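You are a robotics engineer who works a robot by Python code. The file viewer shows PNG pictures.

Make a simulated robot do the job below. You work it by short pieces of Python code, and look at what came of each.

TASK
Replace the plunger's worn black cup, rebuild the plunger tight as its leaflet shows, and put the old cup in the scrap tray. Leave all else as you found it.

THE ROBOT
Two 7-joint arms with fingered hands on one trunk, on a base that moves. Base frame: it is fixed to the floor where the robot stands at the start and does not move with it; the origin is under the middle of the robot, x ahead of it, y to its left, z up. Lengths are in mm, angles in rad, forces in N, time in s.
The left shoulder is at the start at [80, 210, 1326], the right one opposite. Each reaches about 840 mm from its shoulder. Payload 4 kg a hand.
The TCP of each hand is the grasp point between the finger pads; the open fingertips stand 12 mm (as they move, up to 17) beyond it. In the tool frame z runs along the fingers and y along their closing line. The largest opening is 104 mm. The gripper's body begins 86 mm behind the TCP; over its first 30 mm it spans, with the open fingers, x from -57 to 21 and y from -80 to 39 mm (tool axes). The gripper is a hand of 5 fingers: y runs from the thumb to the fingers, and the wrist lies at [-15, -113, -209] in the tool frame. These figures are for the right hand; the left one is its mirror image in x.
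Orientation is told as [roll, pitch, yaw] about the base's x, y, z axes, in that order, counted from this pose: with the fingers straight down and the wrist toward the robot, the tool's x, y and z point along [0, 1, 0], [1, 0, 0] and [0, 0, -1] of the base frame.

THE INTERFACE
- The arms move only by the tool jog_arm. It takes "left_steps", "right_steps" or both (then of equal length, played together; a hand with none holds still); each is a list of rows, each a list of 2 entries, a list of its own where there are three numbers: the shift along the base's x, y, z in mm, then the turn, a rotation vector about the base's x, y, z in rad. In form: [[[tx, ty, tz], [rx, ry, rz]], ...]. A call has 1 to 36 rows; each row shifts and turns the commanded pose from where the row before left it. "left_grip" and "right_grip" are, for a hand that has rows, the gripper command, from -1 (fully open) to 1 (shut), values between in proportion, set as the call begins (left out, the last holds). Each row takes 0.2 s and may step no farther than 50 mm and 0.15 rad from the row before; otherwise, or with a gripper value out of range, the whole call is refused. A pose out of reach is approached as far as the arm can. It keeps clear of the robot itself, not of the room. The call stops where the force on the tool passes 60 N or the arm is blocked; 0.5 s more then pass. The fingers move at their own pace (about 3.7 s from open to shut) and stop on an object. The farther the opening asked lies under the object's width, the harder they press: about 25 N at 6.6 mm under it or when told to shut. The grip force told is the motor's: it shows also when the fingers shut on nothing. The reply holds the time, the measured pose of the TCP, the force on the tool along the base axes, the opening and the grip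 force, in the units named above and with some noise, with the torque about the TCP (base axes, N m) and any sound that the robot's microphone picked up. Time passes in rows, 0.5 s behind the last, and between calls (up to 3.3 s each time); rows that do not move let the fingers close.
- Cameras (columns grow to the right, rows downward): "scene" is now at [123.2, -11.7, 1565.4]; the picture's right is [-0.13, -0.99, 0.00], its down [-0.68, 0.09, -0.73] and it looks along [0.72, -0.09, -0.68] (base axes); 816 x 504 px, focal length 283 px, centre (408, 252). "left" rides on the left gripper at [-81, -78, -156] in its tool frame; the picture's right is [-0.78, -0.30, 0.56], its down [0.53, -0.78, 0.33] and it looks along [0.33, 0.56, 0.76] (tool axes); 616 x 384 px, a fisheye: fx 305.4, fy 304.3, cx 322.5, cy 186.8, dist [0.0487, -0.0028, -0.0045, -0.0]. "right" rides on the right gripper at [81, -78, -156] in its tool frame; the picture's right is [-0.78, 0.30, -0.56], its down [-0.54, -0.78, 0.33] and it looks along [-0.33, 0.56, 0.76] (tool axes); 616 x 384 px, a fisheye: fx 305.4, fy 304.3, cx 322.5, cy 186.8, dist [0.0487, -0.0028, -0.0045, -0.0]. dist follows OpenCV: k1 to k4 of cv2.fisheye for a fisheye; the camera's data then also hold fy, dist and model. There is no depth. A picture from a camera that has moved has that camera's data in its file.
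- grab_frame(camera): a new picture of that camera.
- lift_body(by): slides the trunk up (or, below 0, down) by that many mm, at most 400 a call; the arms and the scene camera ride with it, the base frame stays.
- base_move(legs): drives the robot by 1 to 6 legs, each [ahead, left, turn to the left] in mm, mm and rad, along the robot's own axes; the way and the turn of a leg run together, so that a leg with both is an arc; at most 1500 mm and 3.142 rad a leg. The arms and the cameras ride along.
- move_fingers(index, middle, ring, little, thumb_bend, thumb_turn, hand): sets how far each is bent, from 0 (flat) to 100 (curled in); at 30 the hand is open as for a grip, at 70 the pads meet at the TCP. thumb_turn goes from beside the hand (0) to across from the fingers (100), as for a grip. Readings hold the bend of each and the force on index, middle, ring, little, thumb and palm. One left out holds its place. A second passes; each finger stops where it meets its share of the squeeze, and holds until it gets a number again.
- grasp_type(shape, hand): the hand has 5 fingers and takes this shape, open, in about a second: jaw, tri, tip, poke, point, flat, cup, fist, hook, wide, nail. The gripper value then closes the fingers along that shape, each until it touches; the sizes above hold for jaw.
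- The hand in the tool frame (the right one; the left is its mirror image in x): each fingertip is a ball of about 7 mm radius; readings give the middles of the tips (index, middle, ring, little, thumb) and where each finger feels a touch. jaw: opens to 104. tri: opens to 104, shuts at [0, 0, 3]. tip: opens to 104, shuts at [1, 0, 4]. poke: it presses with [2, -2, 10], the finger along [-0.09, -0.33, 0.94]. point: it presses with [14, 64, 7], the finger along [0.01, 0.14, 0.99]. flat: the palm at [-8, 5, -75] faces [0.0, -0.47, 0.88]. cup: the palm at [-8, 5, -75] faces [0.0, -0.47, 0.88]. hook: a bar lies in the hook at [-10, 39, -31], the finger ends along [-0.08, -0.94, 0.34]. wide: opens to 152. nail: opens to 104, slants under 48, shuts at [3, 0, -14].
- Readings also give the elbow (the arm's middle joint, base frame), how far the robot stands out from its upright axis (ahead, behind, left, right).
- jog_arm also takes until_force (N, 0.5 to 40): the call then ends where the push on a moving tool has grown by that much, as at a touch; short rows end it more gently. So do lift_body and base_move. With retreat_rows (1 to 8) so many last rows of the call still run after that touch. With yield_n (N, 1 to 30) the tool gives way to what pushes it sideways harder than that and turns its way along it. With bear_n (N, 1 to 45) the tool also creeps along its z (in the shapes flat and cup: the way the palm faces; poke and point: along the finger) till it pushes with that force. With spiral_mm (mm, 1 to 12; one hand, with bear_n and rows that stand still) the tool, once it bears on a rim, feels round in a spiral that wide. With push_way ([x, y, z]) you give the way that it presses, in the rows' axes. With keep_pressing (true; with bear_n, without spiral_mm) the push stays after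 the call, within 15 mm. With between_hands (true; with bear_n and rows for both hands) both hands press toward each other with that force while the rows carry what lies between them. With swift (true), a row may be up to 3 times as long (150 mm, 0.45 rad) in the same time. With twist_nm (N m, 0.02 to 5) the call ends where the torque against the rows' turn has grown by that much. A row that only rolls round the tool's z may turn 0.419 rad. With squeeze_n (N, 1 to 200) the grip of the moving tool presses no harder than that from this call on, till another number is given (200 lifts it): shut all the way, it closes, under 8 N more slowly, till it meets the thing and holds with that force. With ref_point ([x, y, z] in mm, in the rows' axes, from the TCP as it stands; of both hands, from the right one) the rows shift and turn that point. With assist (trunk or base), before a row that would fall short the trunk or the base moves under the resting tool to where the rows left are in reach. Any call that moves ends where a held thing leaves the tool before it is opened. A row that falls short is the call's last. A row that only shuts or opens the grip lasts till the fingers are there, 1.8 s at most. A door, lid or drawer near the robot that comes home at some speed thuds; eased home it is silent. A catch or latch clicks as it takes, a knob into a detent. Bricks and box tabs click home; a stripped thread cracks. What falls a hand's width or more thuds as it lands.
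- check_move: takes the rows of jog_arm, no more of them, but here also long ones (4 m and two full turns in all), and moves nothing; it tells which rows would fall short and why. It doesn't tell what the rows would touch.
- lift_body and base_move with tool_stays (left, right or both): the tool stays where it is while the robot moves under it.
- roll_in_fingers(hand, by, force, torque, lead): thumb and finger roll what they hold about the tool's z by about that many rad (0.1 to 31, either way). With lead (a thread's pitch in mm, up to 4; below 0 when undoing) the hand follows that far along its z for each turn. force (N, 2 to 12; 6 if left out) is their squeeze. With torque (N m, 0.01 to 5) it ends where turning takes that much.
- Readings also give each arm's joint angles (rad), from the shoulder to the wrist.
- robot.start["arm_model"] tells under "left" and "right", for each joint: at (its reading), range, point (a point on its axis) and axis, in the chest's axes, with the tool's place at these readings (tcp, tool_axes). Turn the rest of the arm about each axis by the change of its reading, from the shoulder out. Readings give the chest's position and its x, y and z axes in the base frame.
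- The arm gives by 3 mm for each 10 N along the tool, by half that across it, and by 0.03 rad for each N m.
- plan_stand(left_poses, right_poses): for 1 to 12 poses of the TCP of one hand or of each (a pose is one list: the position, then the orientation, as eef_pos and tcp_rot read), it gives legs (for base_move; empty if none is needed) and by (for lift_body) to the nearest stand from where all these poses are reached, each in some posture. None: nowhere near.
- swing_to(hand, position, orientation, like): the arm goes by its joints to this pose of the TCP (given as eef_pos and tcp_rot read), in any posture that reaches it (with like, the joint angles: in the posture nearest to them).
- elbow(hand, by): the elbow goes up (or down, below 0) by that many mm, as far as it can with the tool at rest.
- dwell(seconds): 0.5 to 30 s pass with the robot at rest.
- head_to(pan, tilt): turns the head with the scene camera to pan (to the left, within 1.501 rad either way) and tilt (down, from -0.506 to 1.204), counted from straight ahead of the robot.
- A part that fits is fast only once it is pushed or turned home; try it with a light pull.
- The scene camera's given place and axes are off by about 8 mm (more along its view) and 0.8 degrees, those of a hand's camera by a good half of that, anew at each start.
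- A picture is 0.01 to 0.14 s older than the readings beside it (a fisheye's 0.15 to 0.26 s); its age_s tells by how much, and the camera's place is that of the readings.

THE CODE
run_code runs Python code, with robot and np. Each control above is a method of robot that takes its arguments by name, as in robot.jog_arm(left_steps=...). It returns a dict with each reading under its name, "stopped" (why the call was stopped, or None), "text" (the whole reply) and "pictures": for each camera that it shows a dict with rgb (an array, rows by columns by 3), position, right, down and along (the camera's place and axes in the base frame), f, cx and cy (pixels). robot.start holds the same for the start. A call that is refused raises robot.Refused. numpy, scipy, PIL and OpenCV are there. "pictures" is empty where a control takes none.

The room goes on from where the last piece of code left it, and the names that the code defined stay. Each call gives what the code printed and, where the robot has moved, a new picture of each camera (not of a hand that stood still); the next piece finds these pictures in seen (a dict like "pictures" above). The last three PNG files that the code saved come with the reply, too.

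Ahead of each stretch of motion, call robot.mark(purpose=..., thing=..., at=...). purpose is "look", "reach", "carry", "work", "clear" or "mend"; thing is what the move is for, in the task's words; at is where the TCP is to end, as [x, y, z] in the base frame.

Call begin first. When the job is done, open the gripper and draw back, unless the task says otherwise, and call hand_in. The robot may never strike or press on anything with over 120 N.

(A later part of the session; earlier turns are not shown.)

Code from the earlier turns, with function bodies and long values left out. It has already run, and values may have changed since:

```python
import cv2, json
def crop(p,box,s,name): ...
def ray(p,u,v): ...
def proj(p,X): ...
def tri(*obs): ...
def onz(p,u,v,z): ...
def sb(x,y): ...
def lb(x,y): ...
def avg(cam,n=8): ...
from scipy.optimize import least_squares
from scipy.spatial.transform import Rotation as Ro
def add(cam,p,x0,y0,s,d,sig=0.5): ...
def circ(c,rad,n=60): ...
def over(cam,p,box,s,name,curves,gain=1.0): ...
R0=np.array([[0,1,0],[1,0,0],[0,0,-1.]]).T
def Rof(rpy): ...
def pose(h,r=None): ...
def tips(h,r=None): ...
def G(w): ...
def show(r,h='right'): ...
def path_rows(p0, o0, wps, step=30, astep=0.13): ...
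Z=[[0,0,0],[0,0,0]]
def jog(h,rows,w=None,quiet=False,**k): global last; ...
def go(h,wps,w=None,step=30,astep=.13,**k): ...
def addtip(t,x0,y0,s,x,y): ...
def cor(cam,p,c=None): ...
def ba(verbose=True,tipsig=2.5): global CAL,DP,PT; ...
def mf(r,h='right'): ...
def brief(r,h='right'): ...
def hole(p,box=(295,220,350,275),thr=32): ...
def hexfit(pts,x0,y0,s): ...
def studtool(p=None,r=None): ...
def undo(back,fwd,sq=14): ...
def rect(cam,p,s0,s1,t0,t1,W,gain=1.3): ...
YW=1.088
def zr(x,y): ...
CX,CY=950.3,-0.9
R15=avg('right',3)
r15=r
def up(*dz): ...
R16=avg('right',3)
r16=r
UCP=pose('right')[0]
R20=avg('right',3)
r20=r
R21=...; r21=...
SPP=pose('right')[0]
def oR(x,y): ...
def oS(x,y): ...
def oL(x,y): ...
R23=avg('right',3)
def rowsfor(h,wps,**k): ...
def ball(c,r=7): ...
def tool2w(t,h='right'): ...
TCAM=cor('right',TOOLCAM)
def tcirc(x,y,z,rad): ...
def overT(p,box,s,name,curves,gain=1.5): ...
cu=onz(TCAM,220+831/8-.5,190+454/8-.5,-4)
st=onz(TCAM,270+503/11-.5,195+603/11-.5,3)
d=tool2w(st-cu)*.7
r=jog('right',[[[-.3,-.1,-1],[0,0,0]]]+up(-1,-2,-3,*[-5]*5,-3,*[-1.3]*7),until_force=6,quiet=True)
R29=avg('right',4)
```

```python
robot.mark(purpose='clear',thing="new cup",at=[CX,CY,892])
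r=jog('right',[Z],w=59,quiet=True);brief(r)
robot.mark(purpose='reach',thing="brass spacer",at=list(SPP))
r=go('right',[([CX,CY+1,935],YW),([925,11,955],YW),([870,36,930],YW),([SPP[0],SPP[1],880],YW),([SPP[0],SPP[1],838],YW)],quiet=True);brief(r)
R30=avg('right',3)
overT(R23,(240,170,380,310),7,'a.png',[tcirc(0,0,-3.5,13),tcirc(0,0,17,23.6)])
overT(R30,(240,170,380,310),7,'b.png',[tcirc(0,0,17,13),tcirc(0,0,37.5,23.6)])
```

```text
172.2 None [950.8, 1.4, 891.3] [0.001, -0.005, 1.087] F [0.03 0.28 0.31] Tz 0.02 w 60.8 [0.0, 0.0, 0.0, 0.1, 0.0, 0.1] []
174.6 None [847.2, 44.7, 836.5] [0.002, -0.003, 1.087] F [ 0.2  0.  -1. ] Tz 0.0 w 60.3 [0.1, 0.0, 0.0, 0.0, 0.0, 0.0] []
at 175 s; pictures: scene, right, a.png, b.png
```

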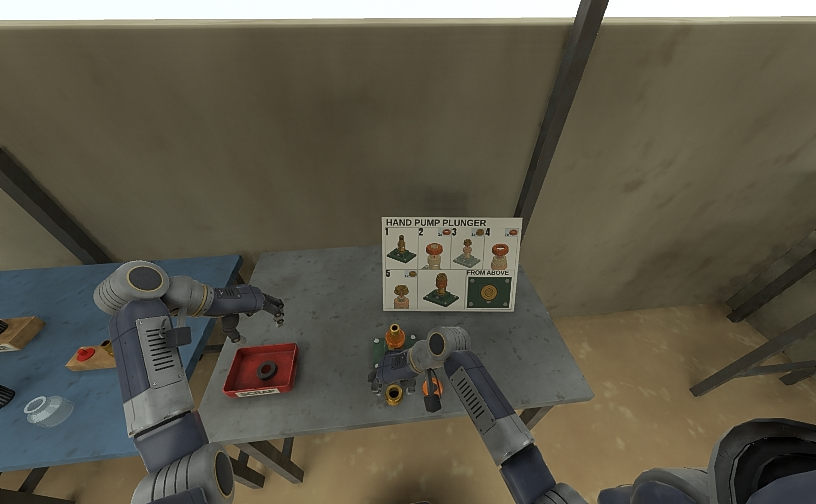

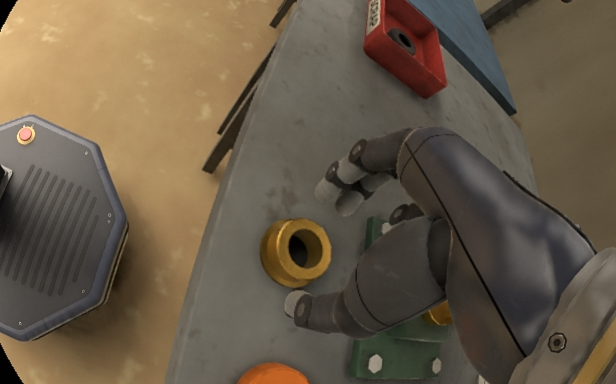

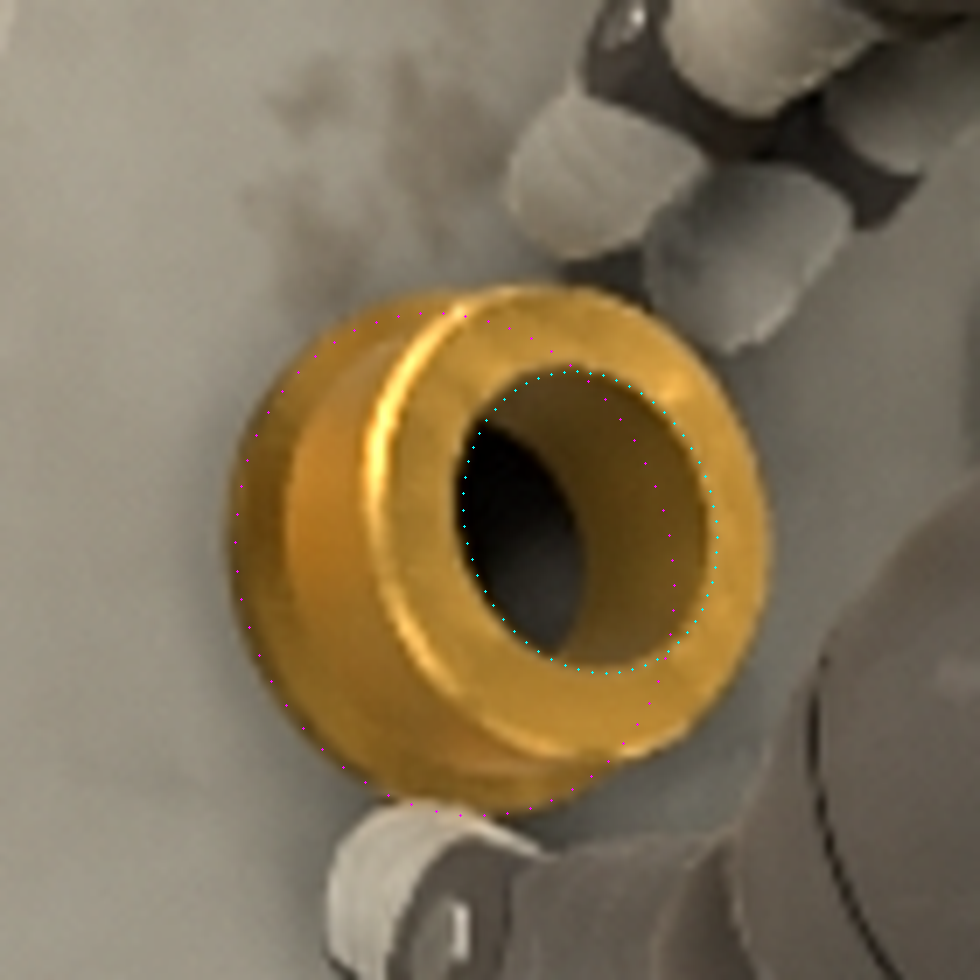

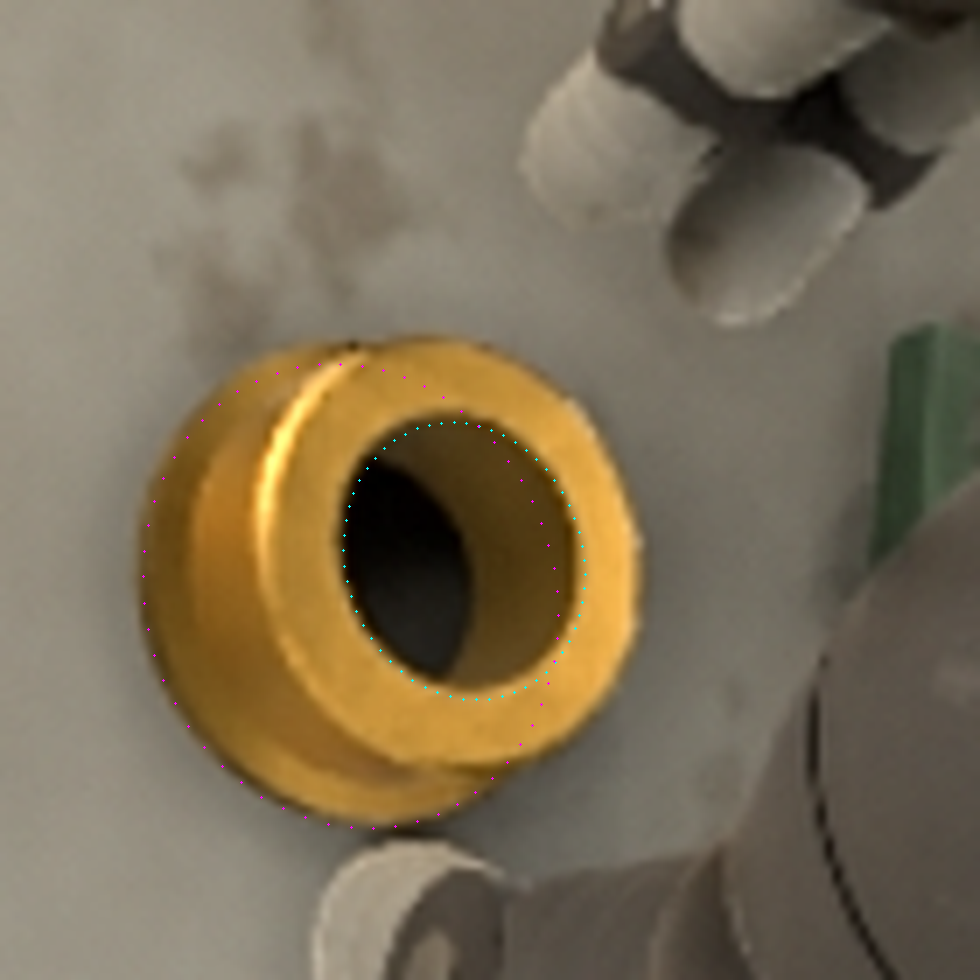

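```python
r=jog('right',up(-7,-9,-4),w=52,quiet=True);brief(r)
r=jog('right',[Z,Z],w=0,squeeze_n=12,quiet=True);brief(r)
robot.mark(purpose='carry',thing="brass spacer",at=[CX,CY,911])
r=go('right',[(SPP+[0,0,55],YW),([872,36,950],YW),([930,8,975],YW),([CX,CY,970],YW),([CX,CY,956],YW)],quiet=True);brief(r)
R31=avg('right',4)
def bolt(p,uv,h=14):
    x,y=int(round(uv[0])),int(round(uv[1]));g=p['rgb'][y-h:y+h+1,x-h:x+h+1].astype(np.float32)
    g=cv2.resize(g,None,fx=4,fy=4,interpolation=cv2.INTER_CUBIC);R_=g[...,0]
    bg=np.median(R_[(g[...,1]-R_)>12]);fg=np.median(R_[4*h-10:4*h+14,4*h-10:4*h+14])
    m=(R_>(bg+fg)/2).astype(np.uint8);m=cv2.morphologyEx(m,cv2.MORPH_OPEN,cv2.getStructuringElement(cv2.MORPH_ELLIPSE,(25,25)))
    n,lab,st,ce=cv2.connectedComponentsWithStats(m);i=lab[4*h+2,4*h+2]
    return np.array([x-h+(ce[i][0]+.5)/4-.5,y-h+(ce[i][1]+.5)/4-.5]),st[i,4]/16
def locate(p,r):
    # stud top in the tool frame, from the plate's bolts and the hand's orientation
    P_,o=pose('right',r);bs=('bFL','bFR','bBR');M=Rof(o).as_matrix()@R0
    ob=[bolt(p,proj(TCAM,M.T@(PT[b]-P_))) for b in bs]
    def f(x):
        M2=Ro.from_rotvec(x[3:]).as_matrix()@M
        return np.r_[np.concatenate([(proj(TCAM,M2.T@(PT[b]-P_-x[:3]))-u[0])/.3 for b,u in zip(bs,ob)]),x[3:]/.002,x[:3]/[2,2,.8]]
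    s_=least_squares(f,np.zeros(6),x_scale=[1,1,1,.002,.002,.002]);print('  loc',(P_+s_.x[:3]).round(1),'read',P_,[u[0].round(1) for u in ob],[u[1] for u in ob],np.abs(s_.fun).max().round(1));return P_+s_.x[:3]
for q,rr_ in((R20,r20),(R21,r21),(R15,r15),(R16,r16),(R31,r)): locate(q,rr_)
over('right',R21,(170,170,370,345),5,'a.png',[],1.4)
over('right',R31,(170,170,370,345),5,'b.png',[],1.4)
```

```text
175.7 None [846.7, 46.9, 816.3] [0.001, -0.005, 1.087] F [-0.3 -1.   0.1] Tz 0.02 w 51.5 [0.1, 0.0, 0.0, 0.0, 0.0, 0.0] []
177.4 None [846.7, 46.7, 816.1] [0.001, -0.005, 1.087] F [ 0.04  0.2  -0.01] Tz -0.02 w 33.5 [5.9, 6.1, 0.0, 0.0, 11.8, 0.1] []
179.8 None [947.5, -0.9, 958.6] [0.004, 0.008, 1.088] F [ 0.  1. -1.] Tz 0.0 w 33.2 [6.0, 5.7, 0.0, 0.0, 11.5, 0.0] []
numpy/_core/fromnumeric.py:3860: RuntimeWarning: Mean of empty slice.
  return _methods._mean(a, axis=axis, dtype=dtype,
numpy/_core/_methods.py:144: RuntimeWarning: invalid value encountered in divide
  ret = ret.dtype.type(ret / rcount)
  loc [951.3  -1.4 909.5] read [950.1  -1.  910.6] [array([233.7, 191.9]), array([199.6, 312.6]), array([286., 334.])] [np.float64(158.3125), np.float64(210.1875), np.float64(841.0)] 1.7
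  loc [952.1  -2.3 959.6] read [951.4  -1.8 960.6] [array([217. , 206.4]), array([187. , 309.8]), array([261., 330.])] [np.float64(120.4375), np.float64(157.5), np.float64(841.0)] 2.2
  loc [951.4  -0.2 913.1] read [950.3  -0.  913.8] [array([232.4, 194.9]), array([198.2, 314.5]), array([285., 334.])] [np.float64(152.75), np.float64(222.3125), np.float64(841.0)] 2.6
  loc [951.7  -0.7 952.6] read [950.9   0.  953.6] [array([219.4, 206.6]), array([188.7, 312.1]), array([266., 331.])] [np.float64(123.3125), np.float64(169.375), np.float64(841.0)] 2.6
  loc [949.   -1.2 958.2] read [947.5  -0.9 958.6] [array([221.8, 206.7]), array([191.5, 309.6]), array([267., 328.])] [np.float64(122.125), np.float64(161.5), np.float64(841.0)] 3.0
at 180 s; pictures: scene, right, a.png, b.png
```

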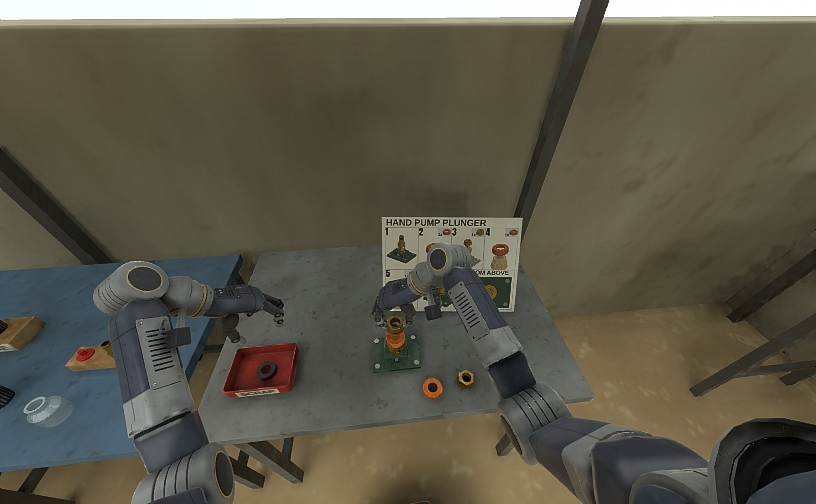

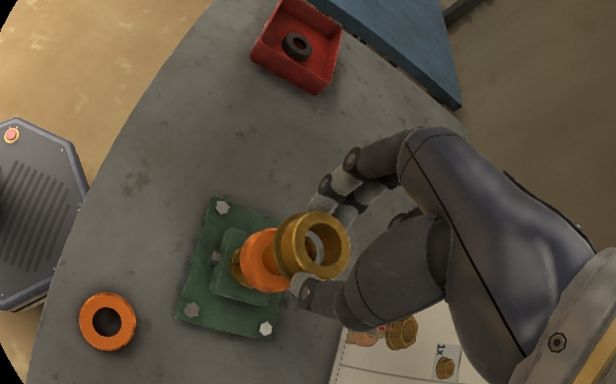

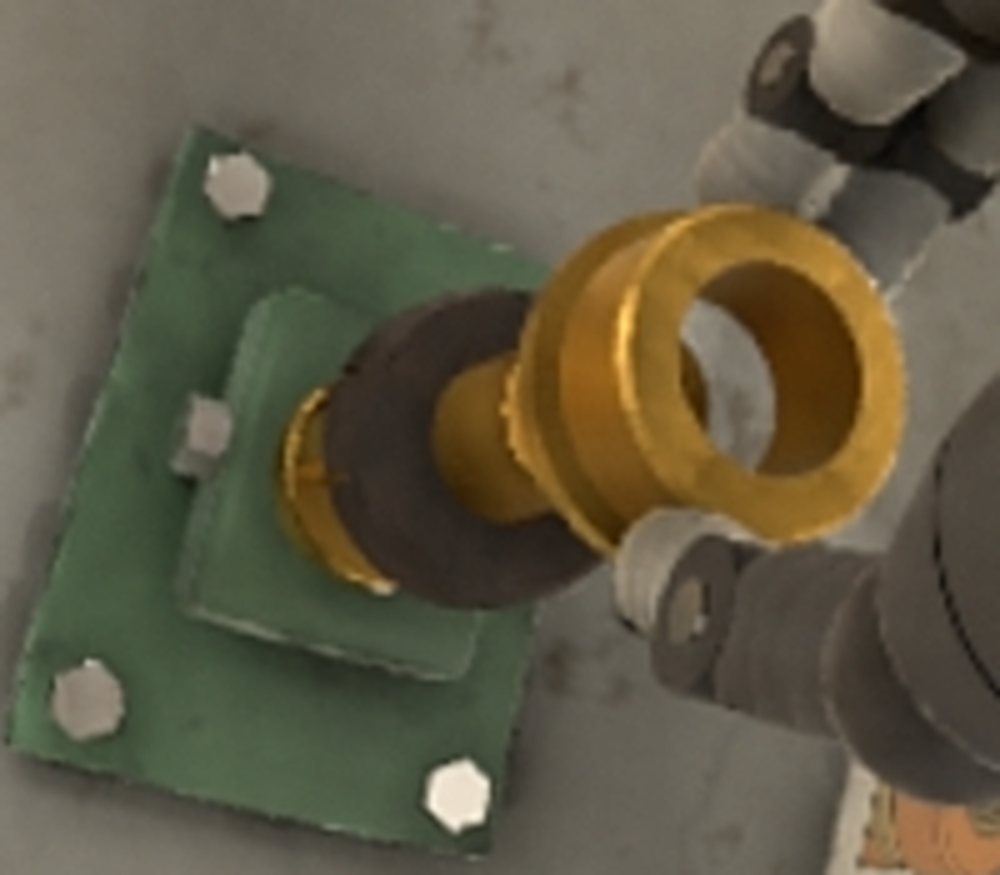

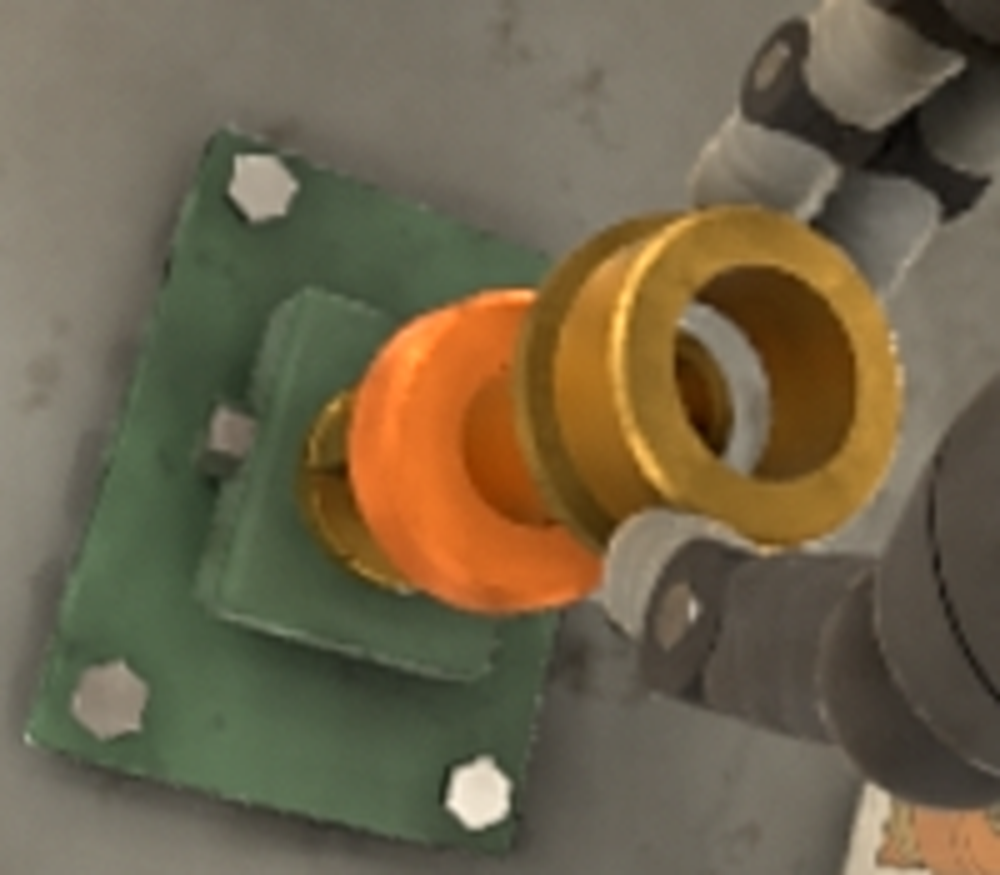

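```python
sp=onz(TCAM,170+766/5-.5,170+373/5-.5,-4);print('spacer',sp)
e=onz(TCAM,170+737/5-.5,170+415/5-.5,958.4-933.3);e0=onz(TCAM,170+708/5-.5,170+413/5-.5,960.2-933.3);print(e,e0,tool2w(e-e0))
overT(R31,(230,195,370,305),8,'a.png',[tcirc(sp[0],sp[1],-4,13),tcirc(sp[0],sp[1],16.5,13),tcirc(-2,1.3,25.1,11.3),tcirc(-2,1.3,65,12.5)])
```

```text
spacer [ 1.3 -1.  -4. ]
[-12.3   5.5  25.1] [-8.9  4.4 26.9] [ 3.53503531 -0.59490969  1.77752857]
at 180 s; pictures: a.png
```

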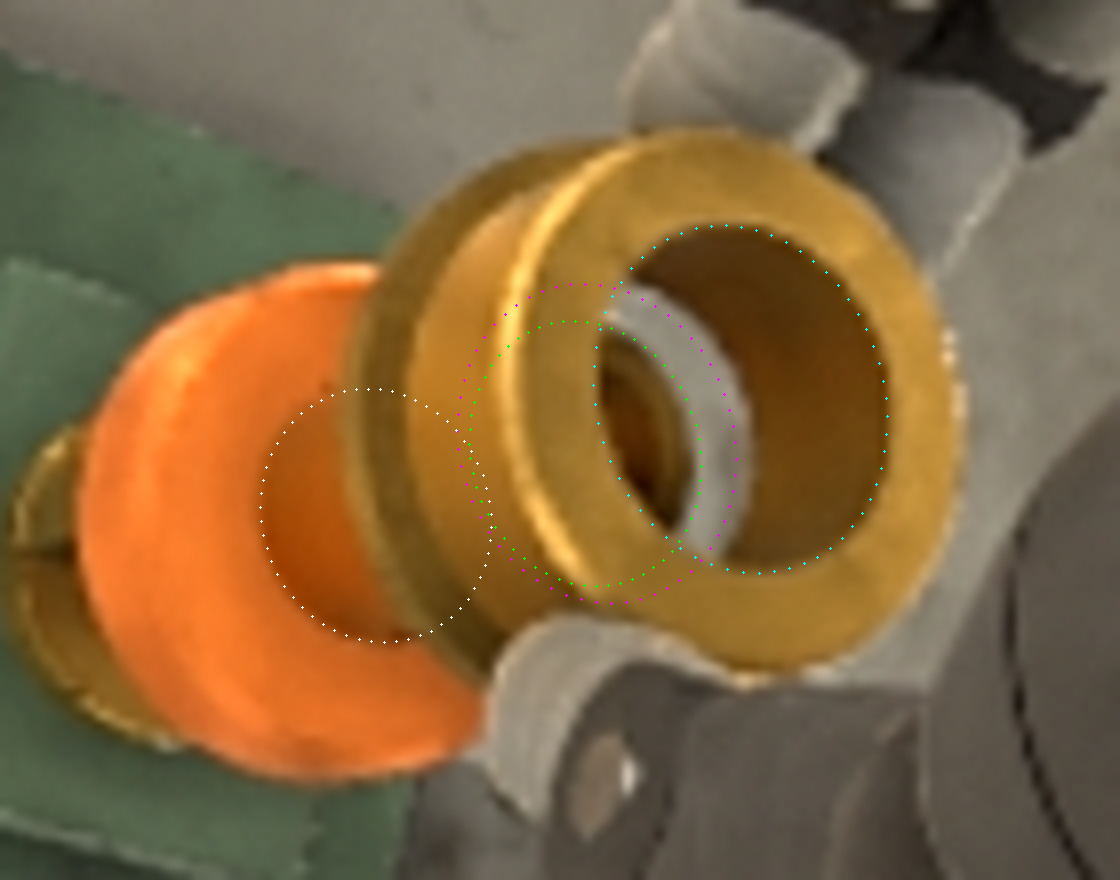

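```python
r=jog('right',[[[1.8,.3,-2],[-.001,-.003,0]],[[0.9,.2,-3.5],[-.001,-.003,0]]],quiet=True);brief(r)
R32=avg('right',4);locate(R32,r);z=r['right_eef_pos'][2]
overT(R32,(230,195,370,305),8,'a.png',[tcirc(sp[0],sp[1],-4,13),tcirc(sp[0],sp[1],14.5,13),tcirc(1,-.8,z-933.3,11.3),tcirc(1,-.8,z-893.5,12.5)])
```

```text
180.5 None [951.1, -0.6, 953.7] [-0.003, 0.008, 1.09] F [ 0.7  0.1 -2. ] Tz -0.01 w 33.2 [6.0, 5.6, 0.0, 0.0, 11.6, 0.0] []
  loc [952.4  -0.8 953.1] read [951.1  -0.6 953.7] [array([219.3, 204.9]), array([187.9, 309.9]), array([265., 329.])] [np.float64(117.625), np.float64(170.75), np.float64(841.0)] 3.2
at 181 s; pictures: scene, right, a.png
```

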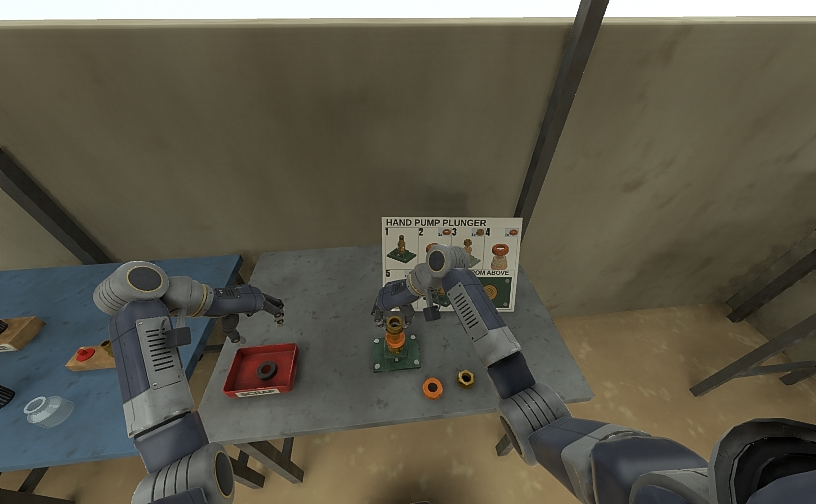

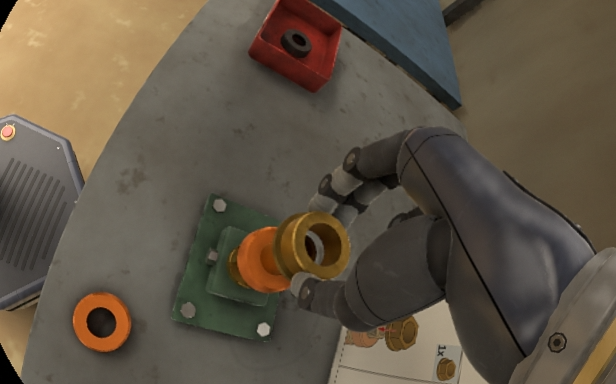

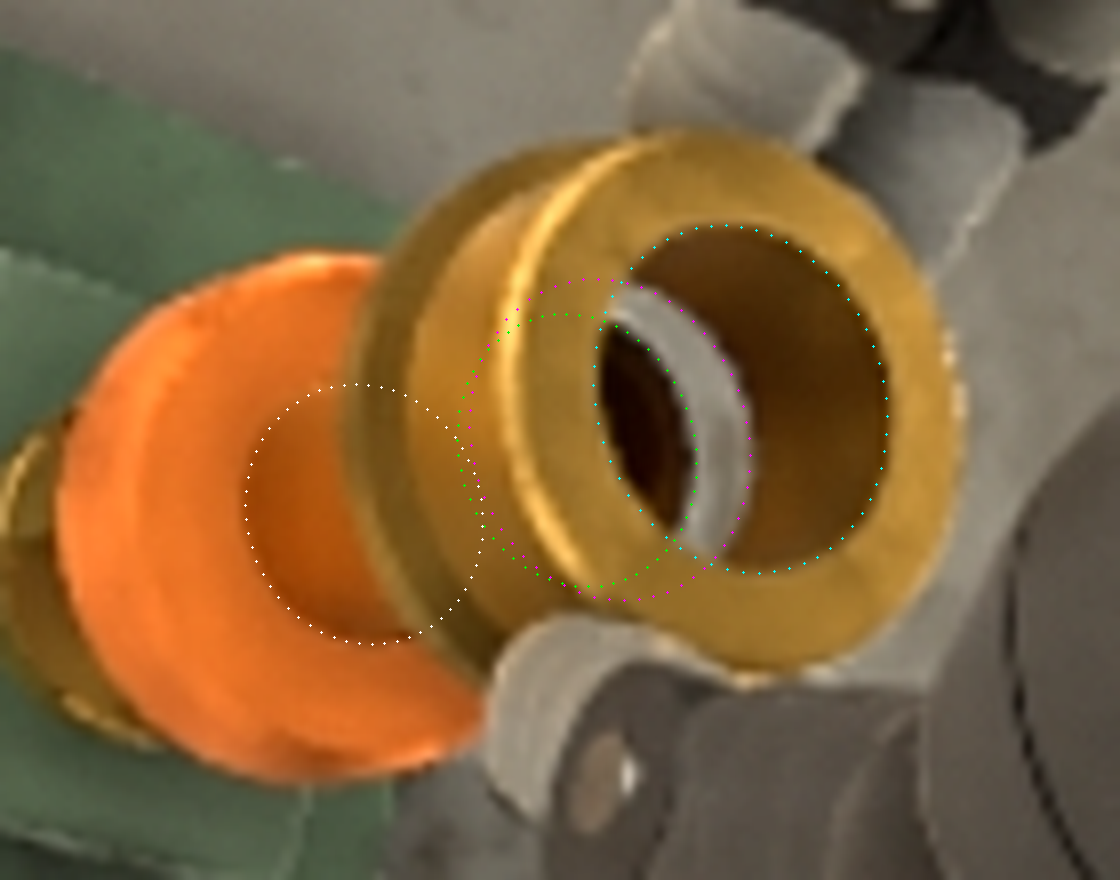

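```python
r=jog('right',[[[-.2,0,-2],[0,-.002,0]]]*2+up(-2,-2,-3,*[-5]*5,-3,*[-1.3]*7),until_force=6,quiet=True);brief(r)
R33=avg('right',4)
over('right',R33,(240,160,400,320),7,'a.png',[],1.4)
```

```text
184.6 stopped in row 18 (right hand): the force on the tool changed by as much as was asked; the commanded pose now lies on the row's line, as far along as the tool got [951.7, -0.6, 910.8] [-0.013, 0.006, 1.089] F [-0.2  0.3 -1.3] Tz -0.01 w 33.3 [6.5, 6.0, 0.0, 0.1, 11.1, 0.0] []
at 185 s; pictures: scene, right, a.png
```

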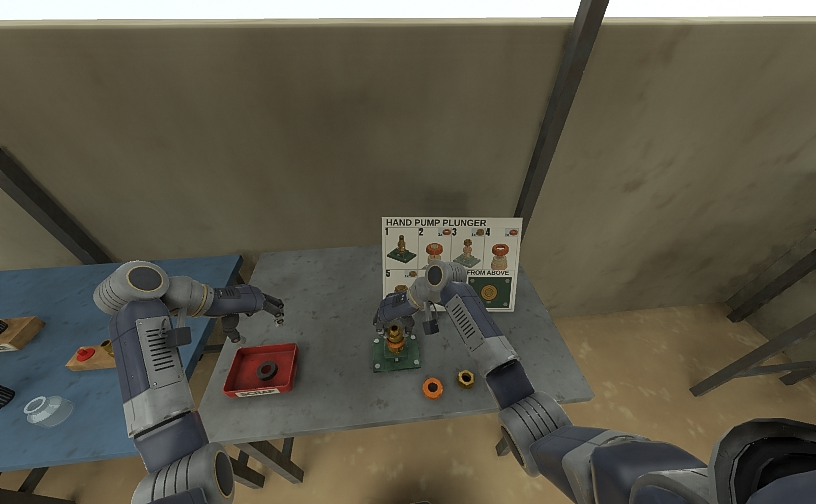

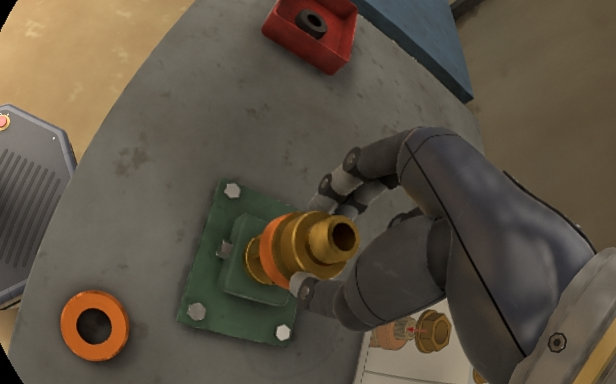

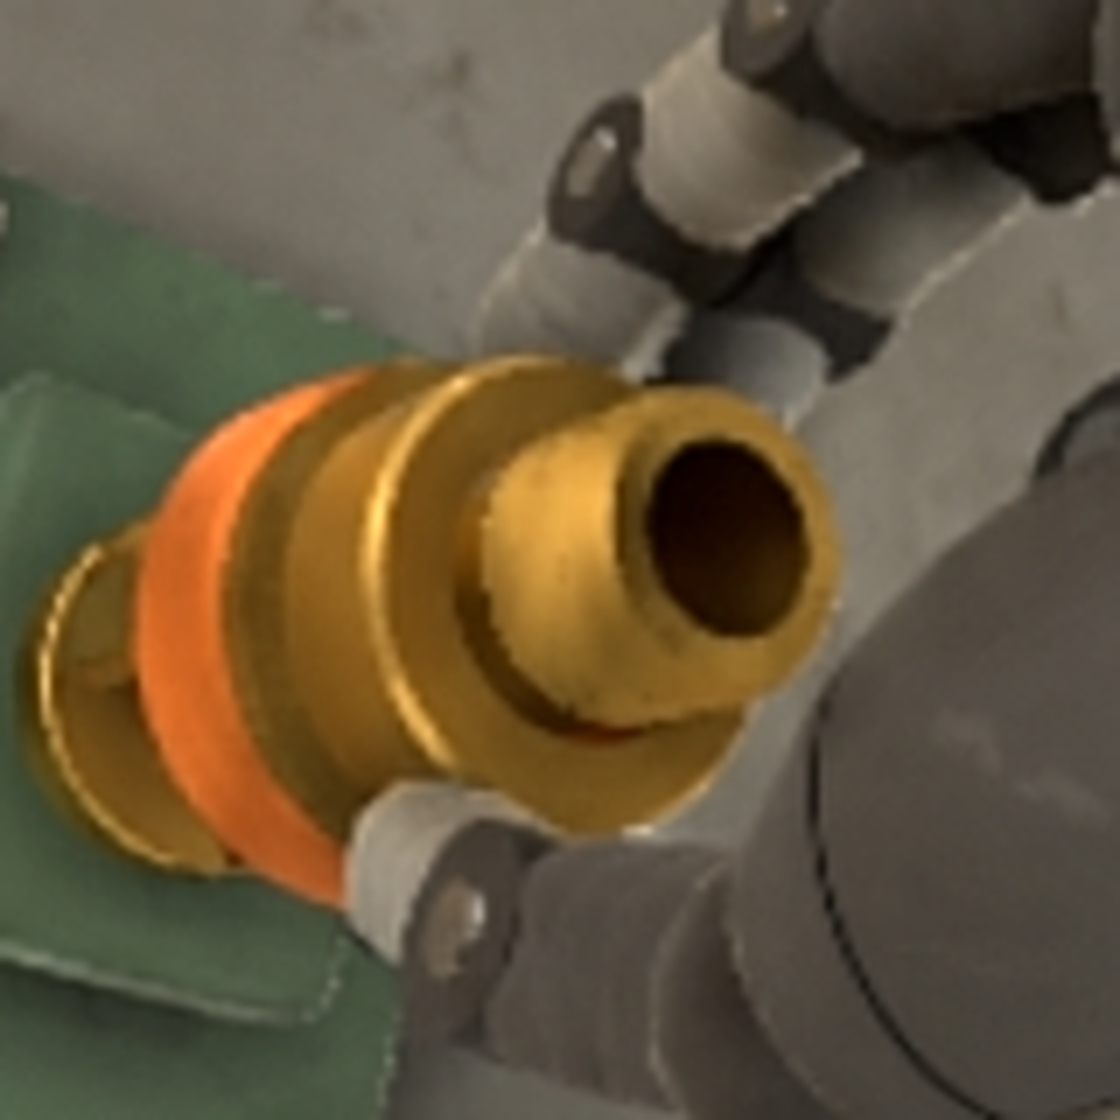

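```python
robot.mark(purpose='clear',thing="brass spacer",at=[CX,CY,911])
r=jog('right',[Z],w=52,quiet=True);brief(r)
robot.mark(purpose='reach',thing="upper cup",at=list(UCP))
r=go('right',[([CX,CY,945],YW),([922,-12,958],YW),([850,-42,920],YW),([UCP[0],UCP[1],875],YW),([UCP[0],UCP[1],834],YW)],w=62,quiet=True);brief(r)
R34=avg('right',3);z=r['right_eef_pos'][2]
overT(R34,(240,170,380,310),7,'a.png',[tcirc(0.5,-1,z-816,13),tcirc(0.5,-1,z-800,25.5)])
over('right',R34,(430,105,570,215),8,'b.png',[],1.4)
```

```text
186.1 None [951.7, -1.0, 910.7] [-0.013, 0.007, 1.09] F [-0.09  0.54  0.09] Tz 0.0 w 51.8 [0.0, 0.0, 0.0, 0.1, 0.1, 0.0] []
188.6 None [822.1, -50.7, 832.4] [0.007, 0.0, 1.088] F [-0.3 -0.1 -0.2] Tz -0.01 w 61.5 [0.0, 0.0, 0.2, 0.0, 0.0, 0.0] []
at 189 s; pictures: scene, right, a.png, b.png
```

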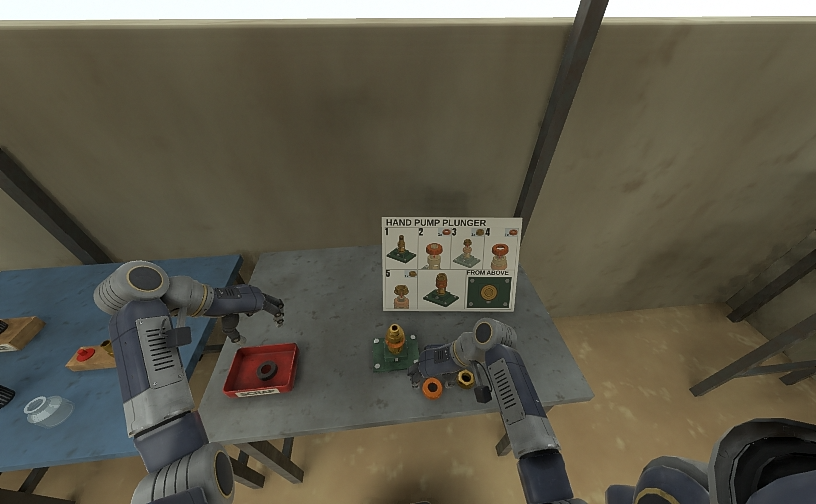

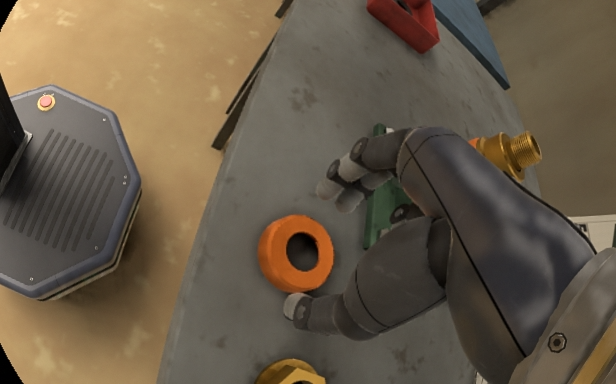

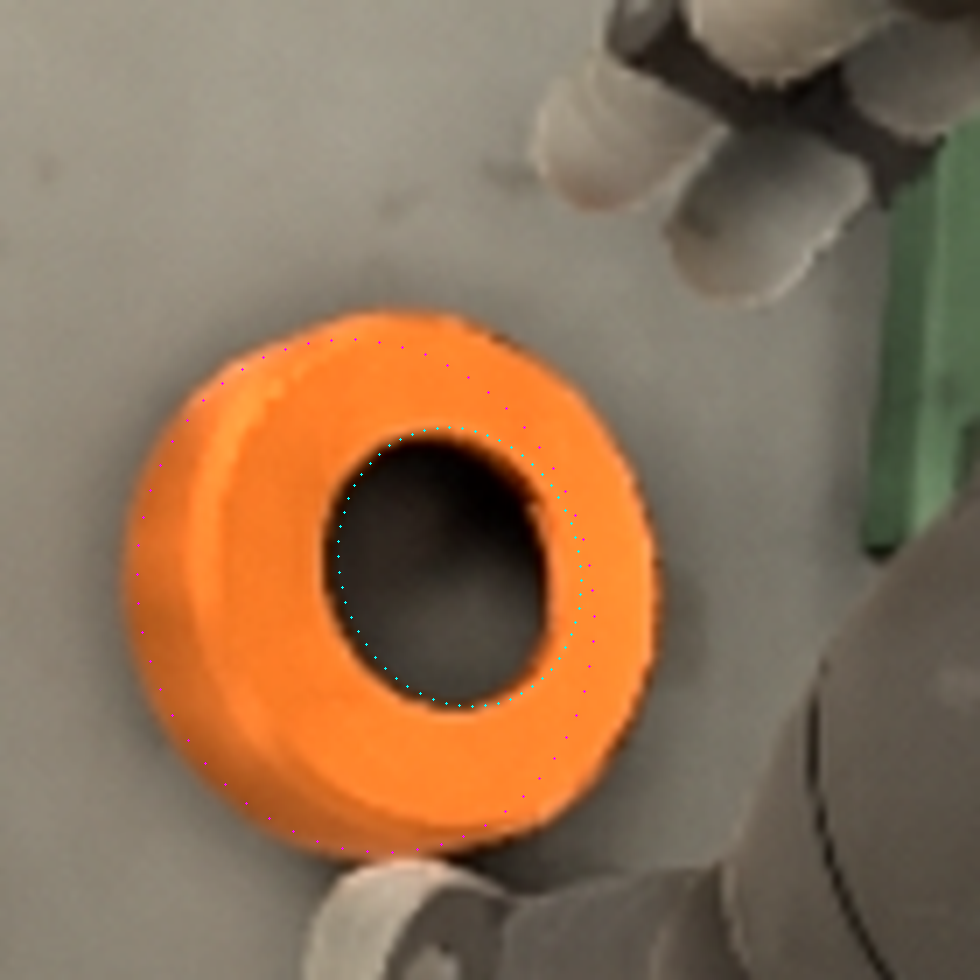

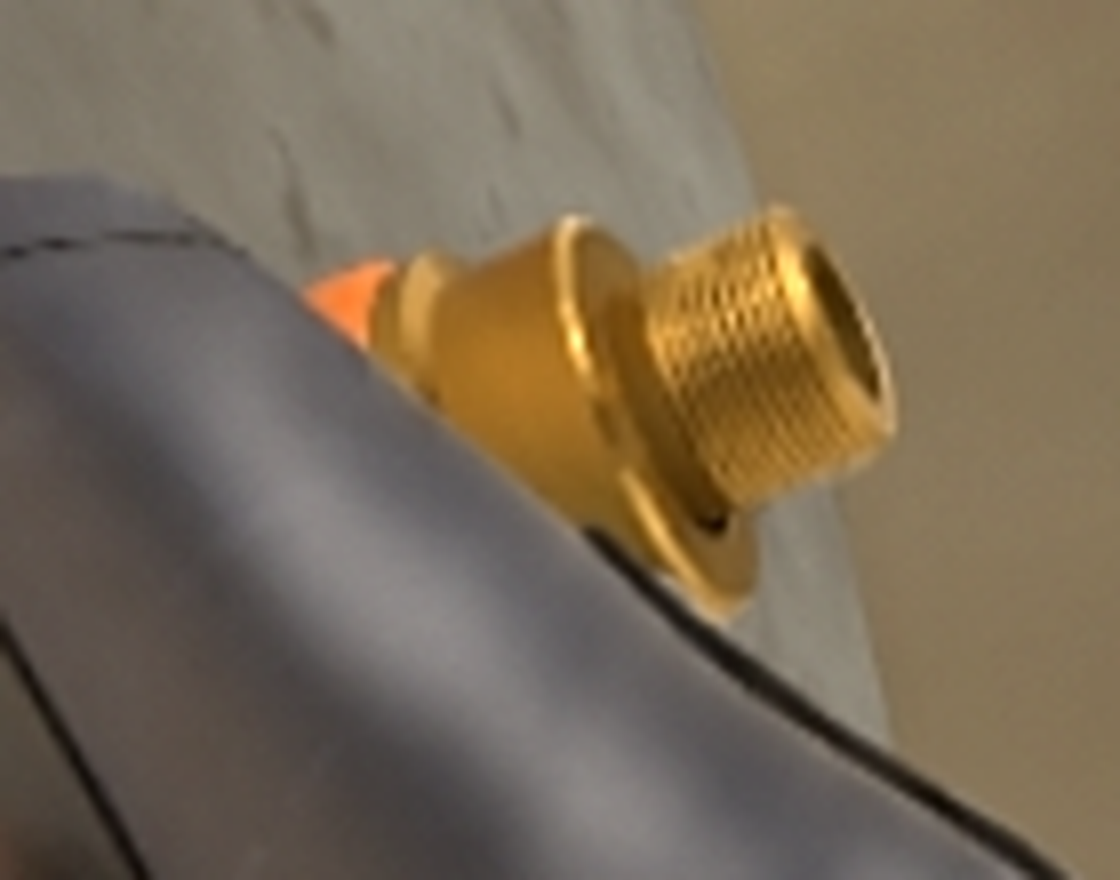

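```python
r=jog('right',[[[-.5,0,-7],[-.003,0,0]],[[-.5,0,-9],[-.003,0,0]],[[0,0,-4],[0,0,0]]],quiet=True);brief(r)
r=jog('right',[Z,Z],w=0,squeeze_n=9,quiet=True);brief(r);zg=r['right_eef_pos'][2]
robot.mark(purpose='carry',thing="upper cup",at=[CX,CY,914])
r=go('right',[(UCP+[0,0,55],YW),([852,-40,942],YW),([928,-9,968],YW),([CX+.8,CY+.6,963],YW),([CX+.8,CY+.6,938],YW)],step=26,quiet=True);brief(r)
R35=avg('right',4);z=r['right_eef_pos'][2]
overT(R35,(270,195,370,295),11,'a.png',[tcirc(0.4,-1.2,-3.5,13),tcirc(0.4,-1.2,z-933.3,7.8)])
```

```text
189.4 None [820.0, -50.7, 813.4] [0.006, -0.003, 1.089] F [0.7 0.5 0.7] Tz 0.02 w 61.5 [0.0, 0.0, 0.0, 0.0, 0.0, 0.0] []
191.1 None [820.1, -50.2, 812.9] [0.006, 0.0, 1.09] F [-0.16  0.18  0.15] Tz -0.02 w 44.1 [4.0, 4.7, 0.0, 0.0, 8.4, 0.1] []
193.9 None [950.1, 0.3, 939.1] [0.001, -0.001, 1.089] F [ 0.   0.1 -0.1] Tz 0.02 w 44.1 [4.0, 4.7, 0.0, 0.0, 8.4, 0.1] []
at 194 s; pictures: scene, right, a.png
```

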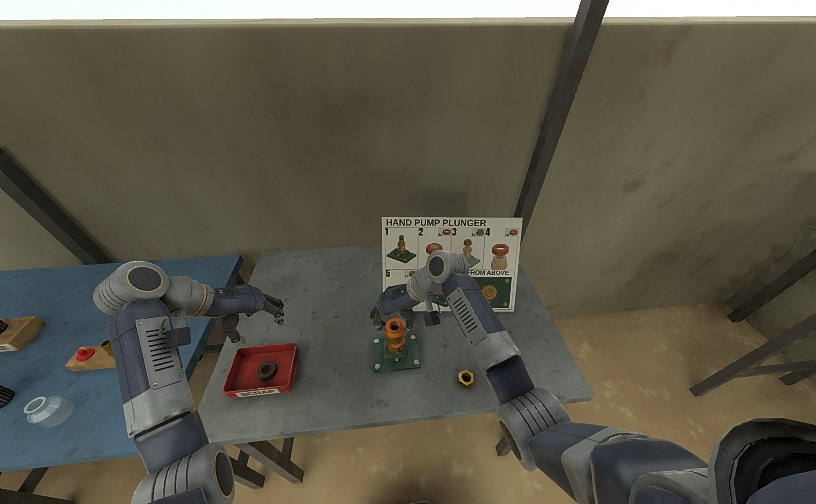

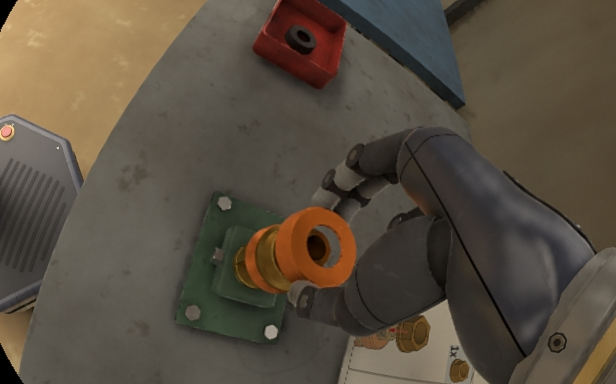

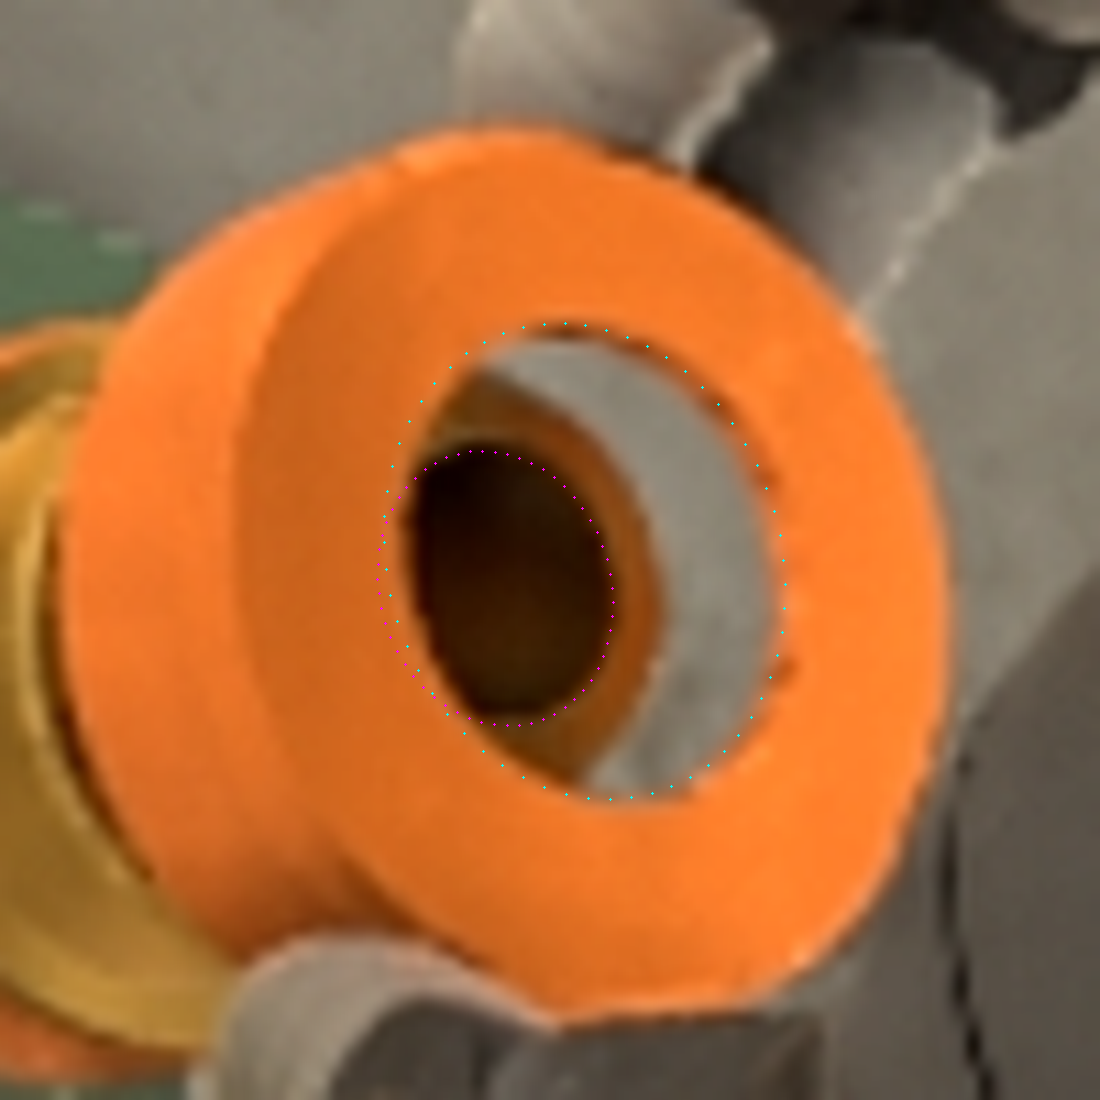

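```python
cu=onz(TCAM,270+598/11-.5,195+565/11-.5,-3.5);st=onz(TCAM,270+499/11-.5,195+580/11-.5,z-933.3);d=tool2w(st-cu);print(d)
r=jog('right',[[[d[0]/2,d[1]/2,-2.5],[0,0,0]]]*2+up(-2,-1.5,-1.5,-2,-4,-4,*[-1.3]*9),until_force=6,quiet=True);brief(r)
R36=avg('right',4)
over('right',R36,(240,160,400,320),7,'a.png',[],1.4)
```

```text
[-0.25760745  0.82227119 -9.2987907 ]
195.6 stopped in row 6 (right hand): the force on the tool changed by as much as was asked; the commanded pose now lies on the row's line, as far along as the tool got [950.3, 1.6, 931.2] [-0.001, -0.001, 1.089] F [ 0.5  0.5 -0.2] Tz 0.01 w 44.2 [3.8, 4.7, 0.1, 0.0, 8.5, 0.0] []
at 196 s; pictures: scene, right, a.png
```

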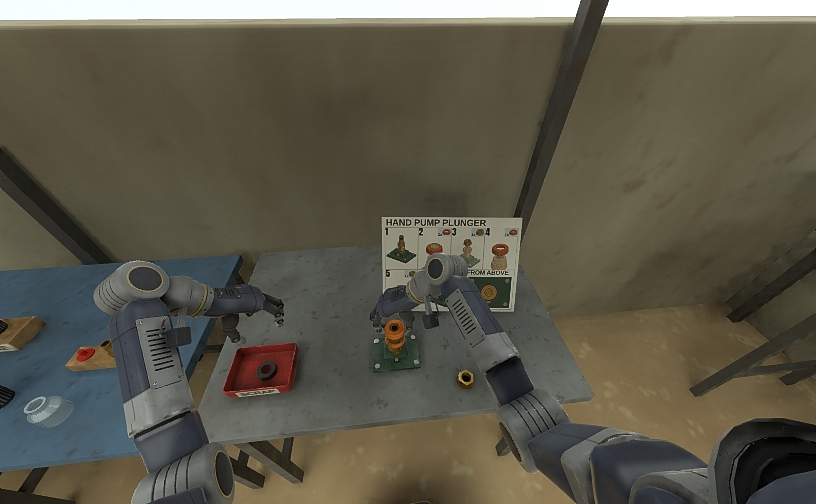

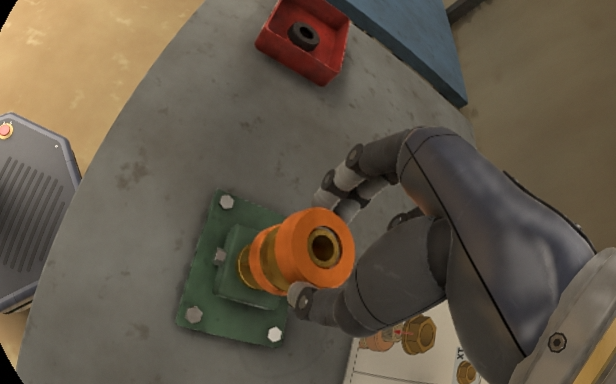

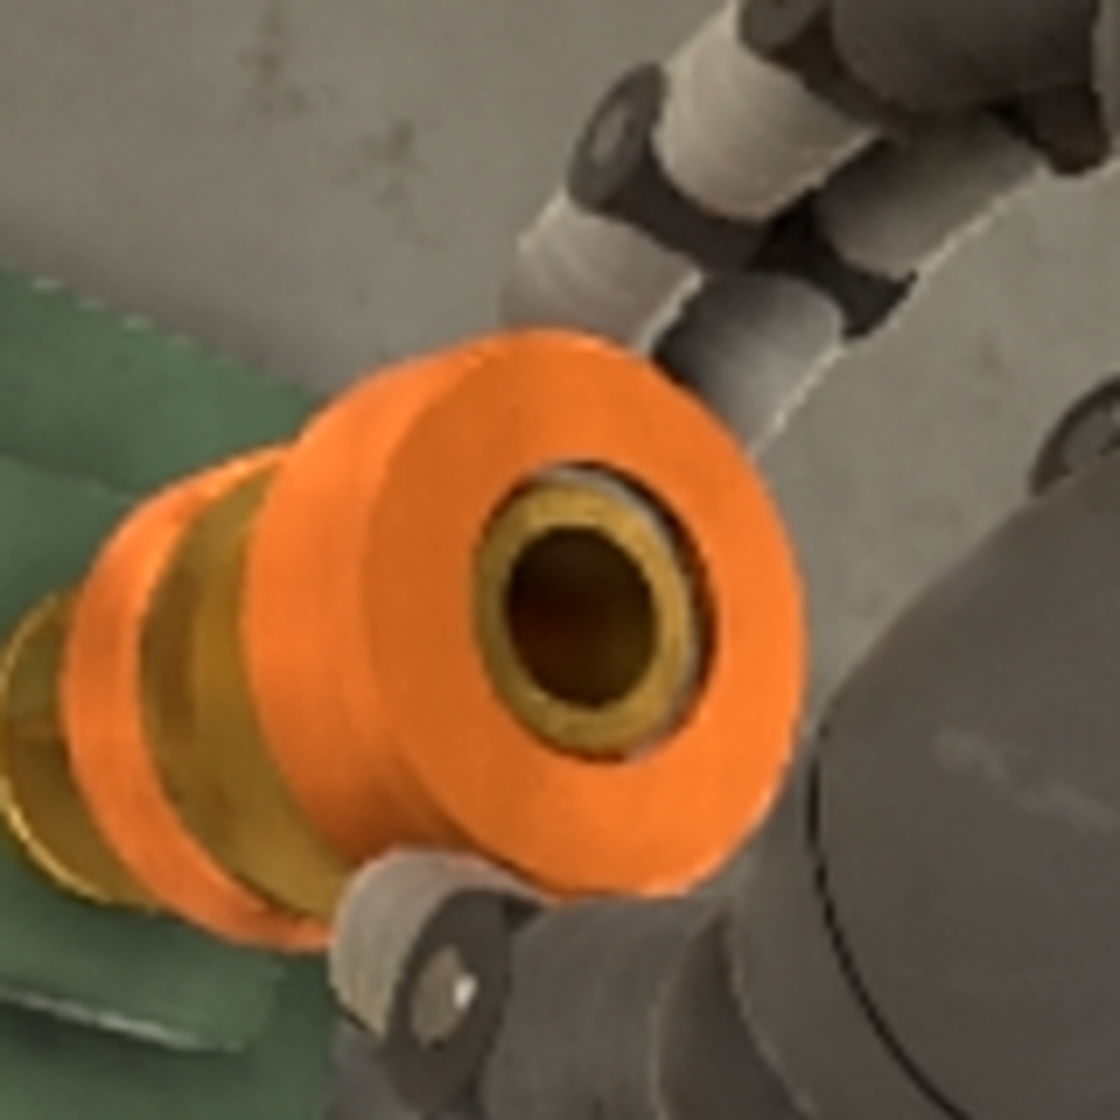

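```python
r=jog('right',[[[-.8,-.5,0],[0,0,0]]]+up(-1,-1,-1.5,-2,-3,-3,*[-1.3]*9),until_force=6,quiet=True);brief(r)
R36=avg('right',4)
over('right',R36,(240,160,400,320),7,'a.png',[],1.4)
```

```text
199.0 stopped in row 14 (right hand): the force on the tool changed by as much as was asked; the commanded pose now lies on the row's line, as far along as the tool got [950.4, 0.4, 914.2] [-0.005, -0.004, 1.088] F [-1.1  1.2  1.6] Tz -0.03 w 43.1 [4.4, 4.6, 0.0, 0.0, 8.6, 0.0] []
at 199 s; pictures: scene, right, a.png
```

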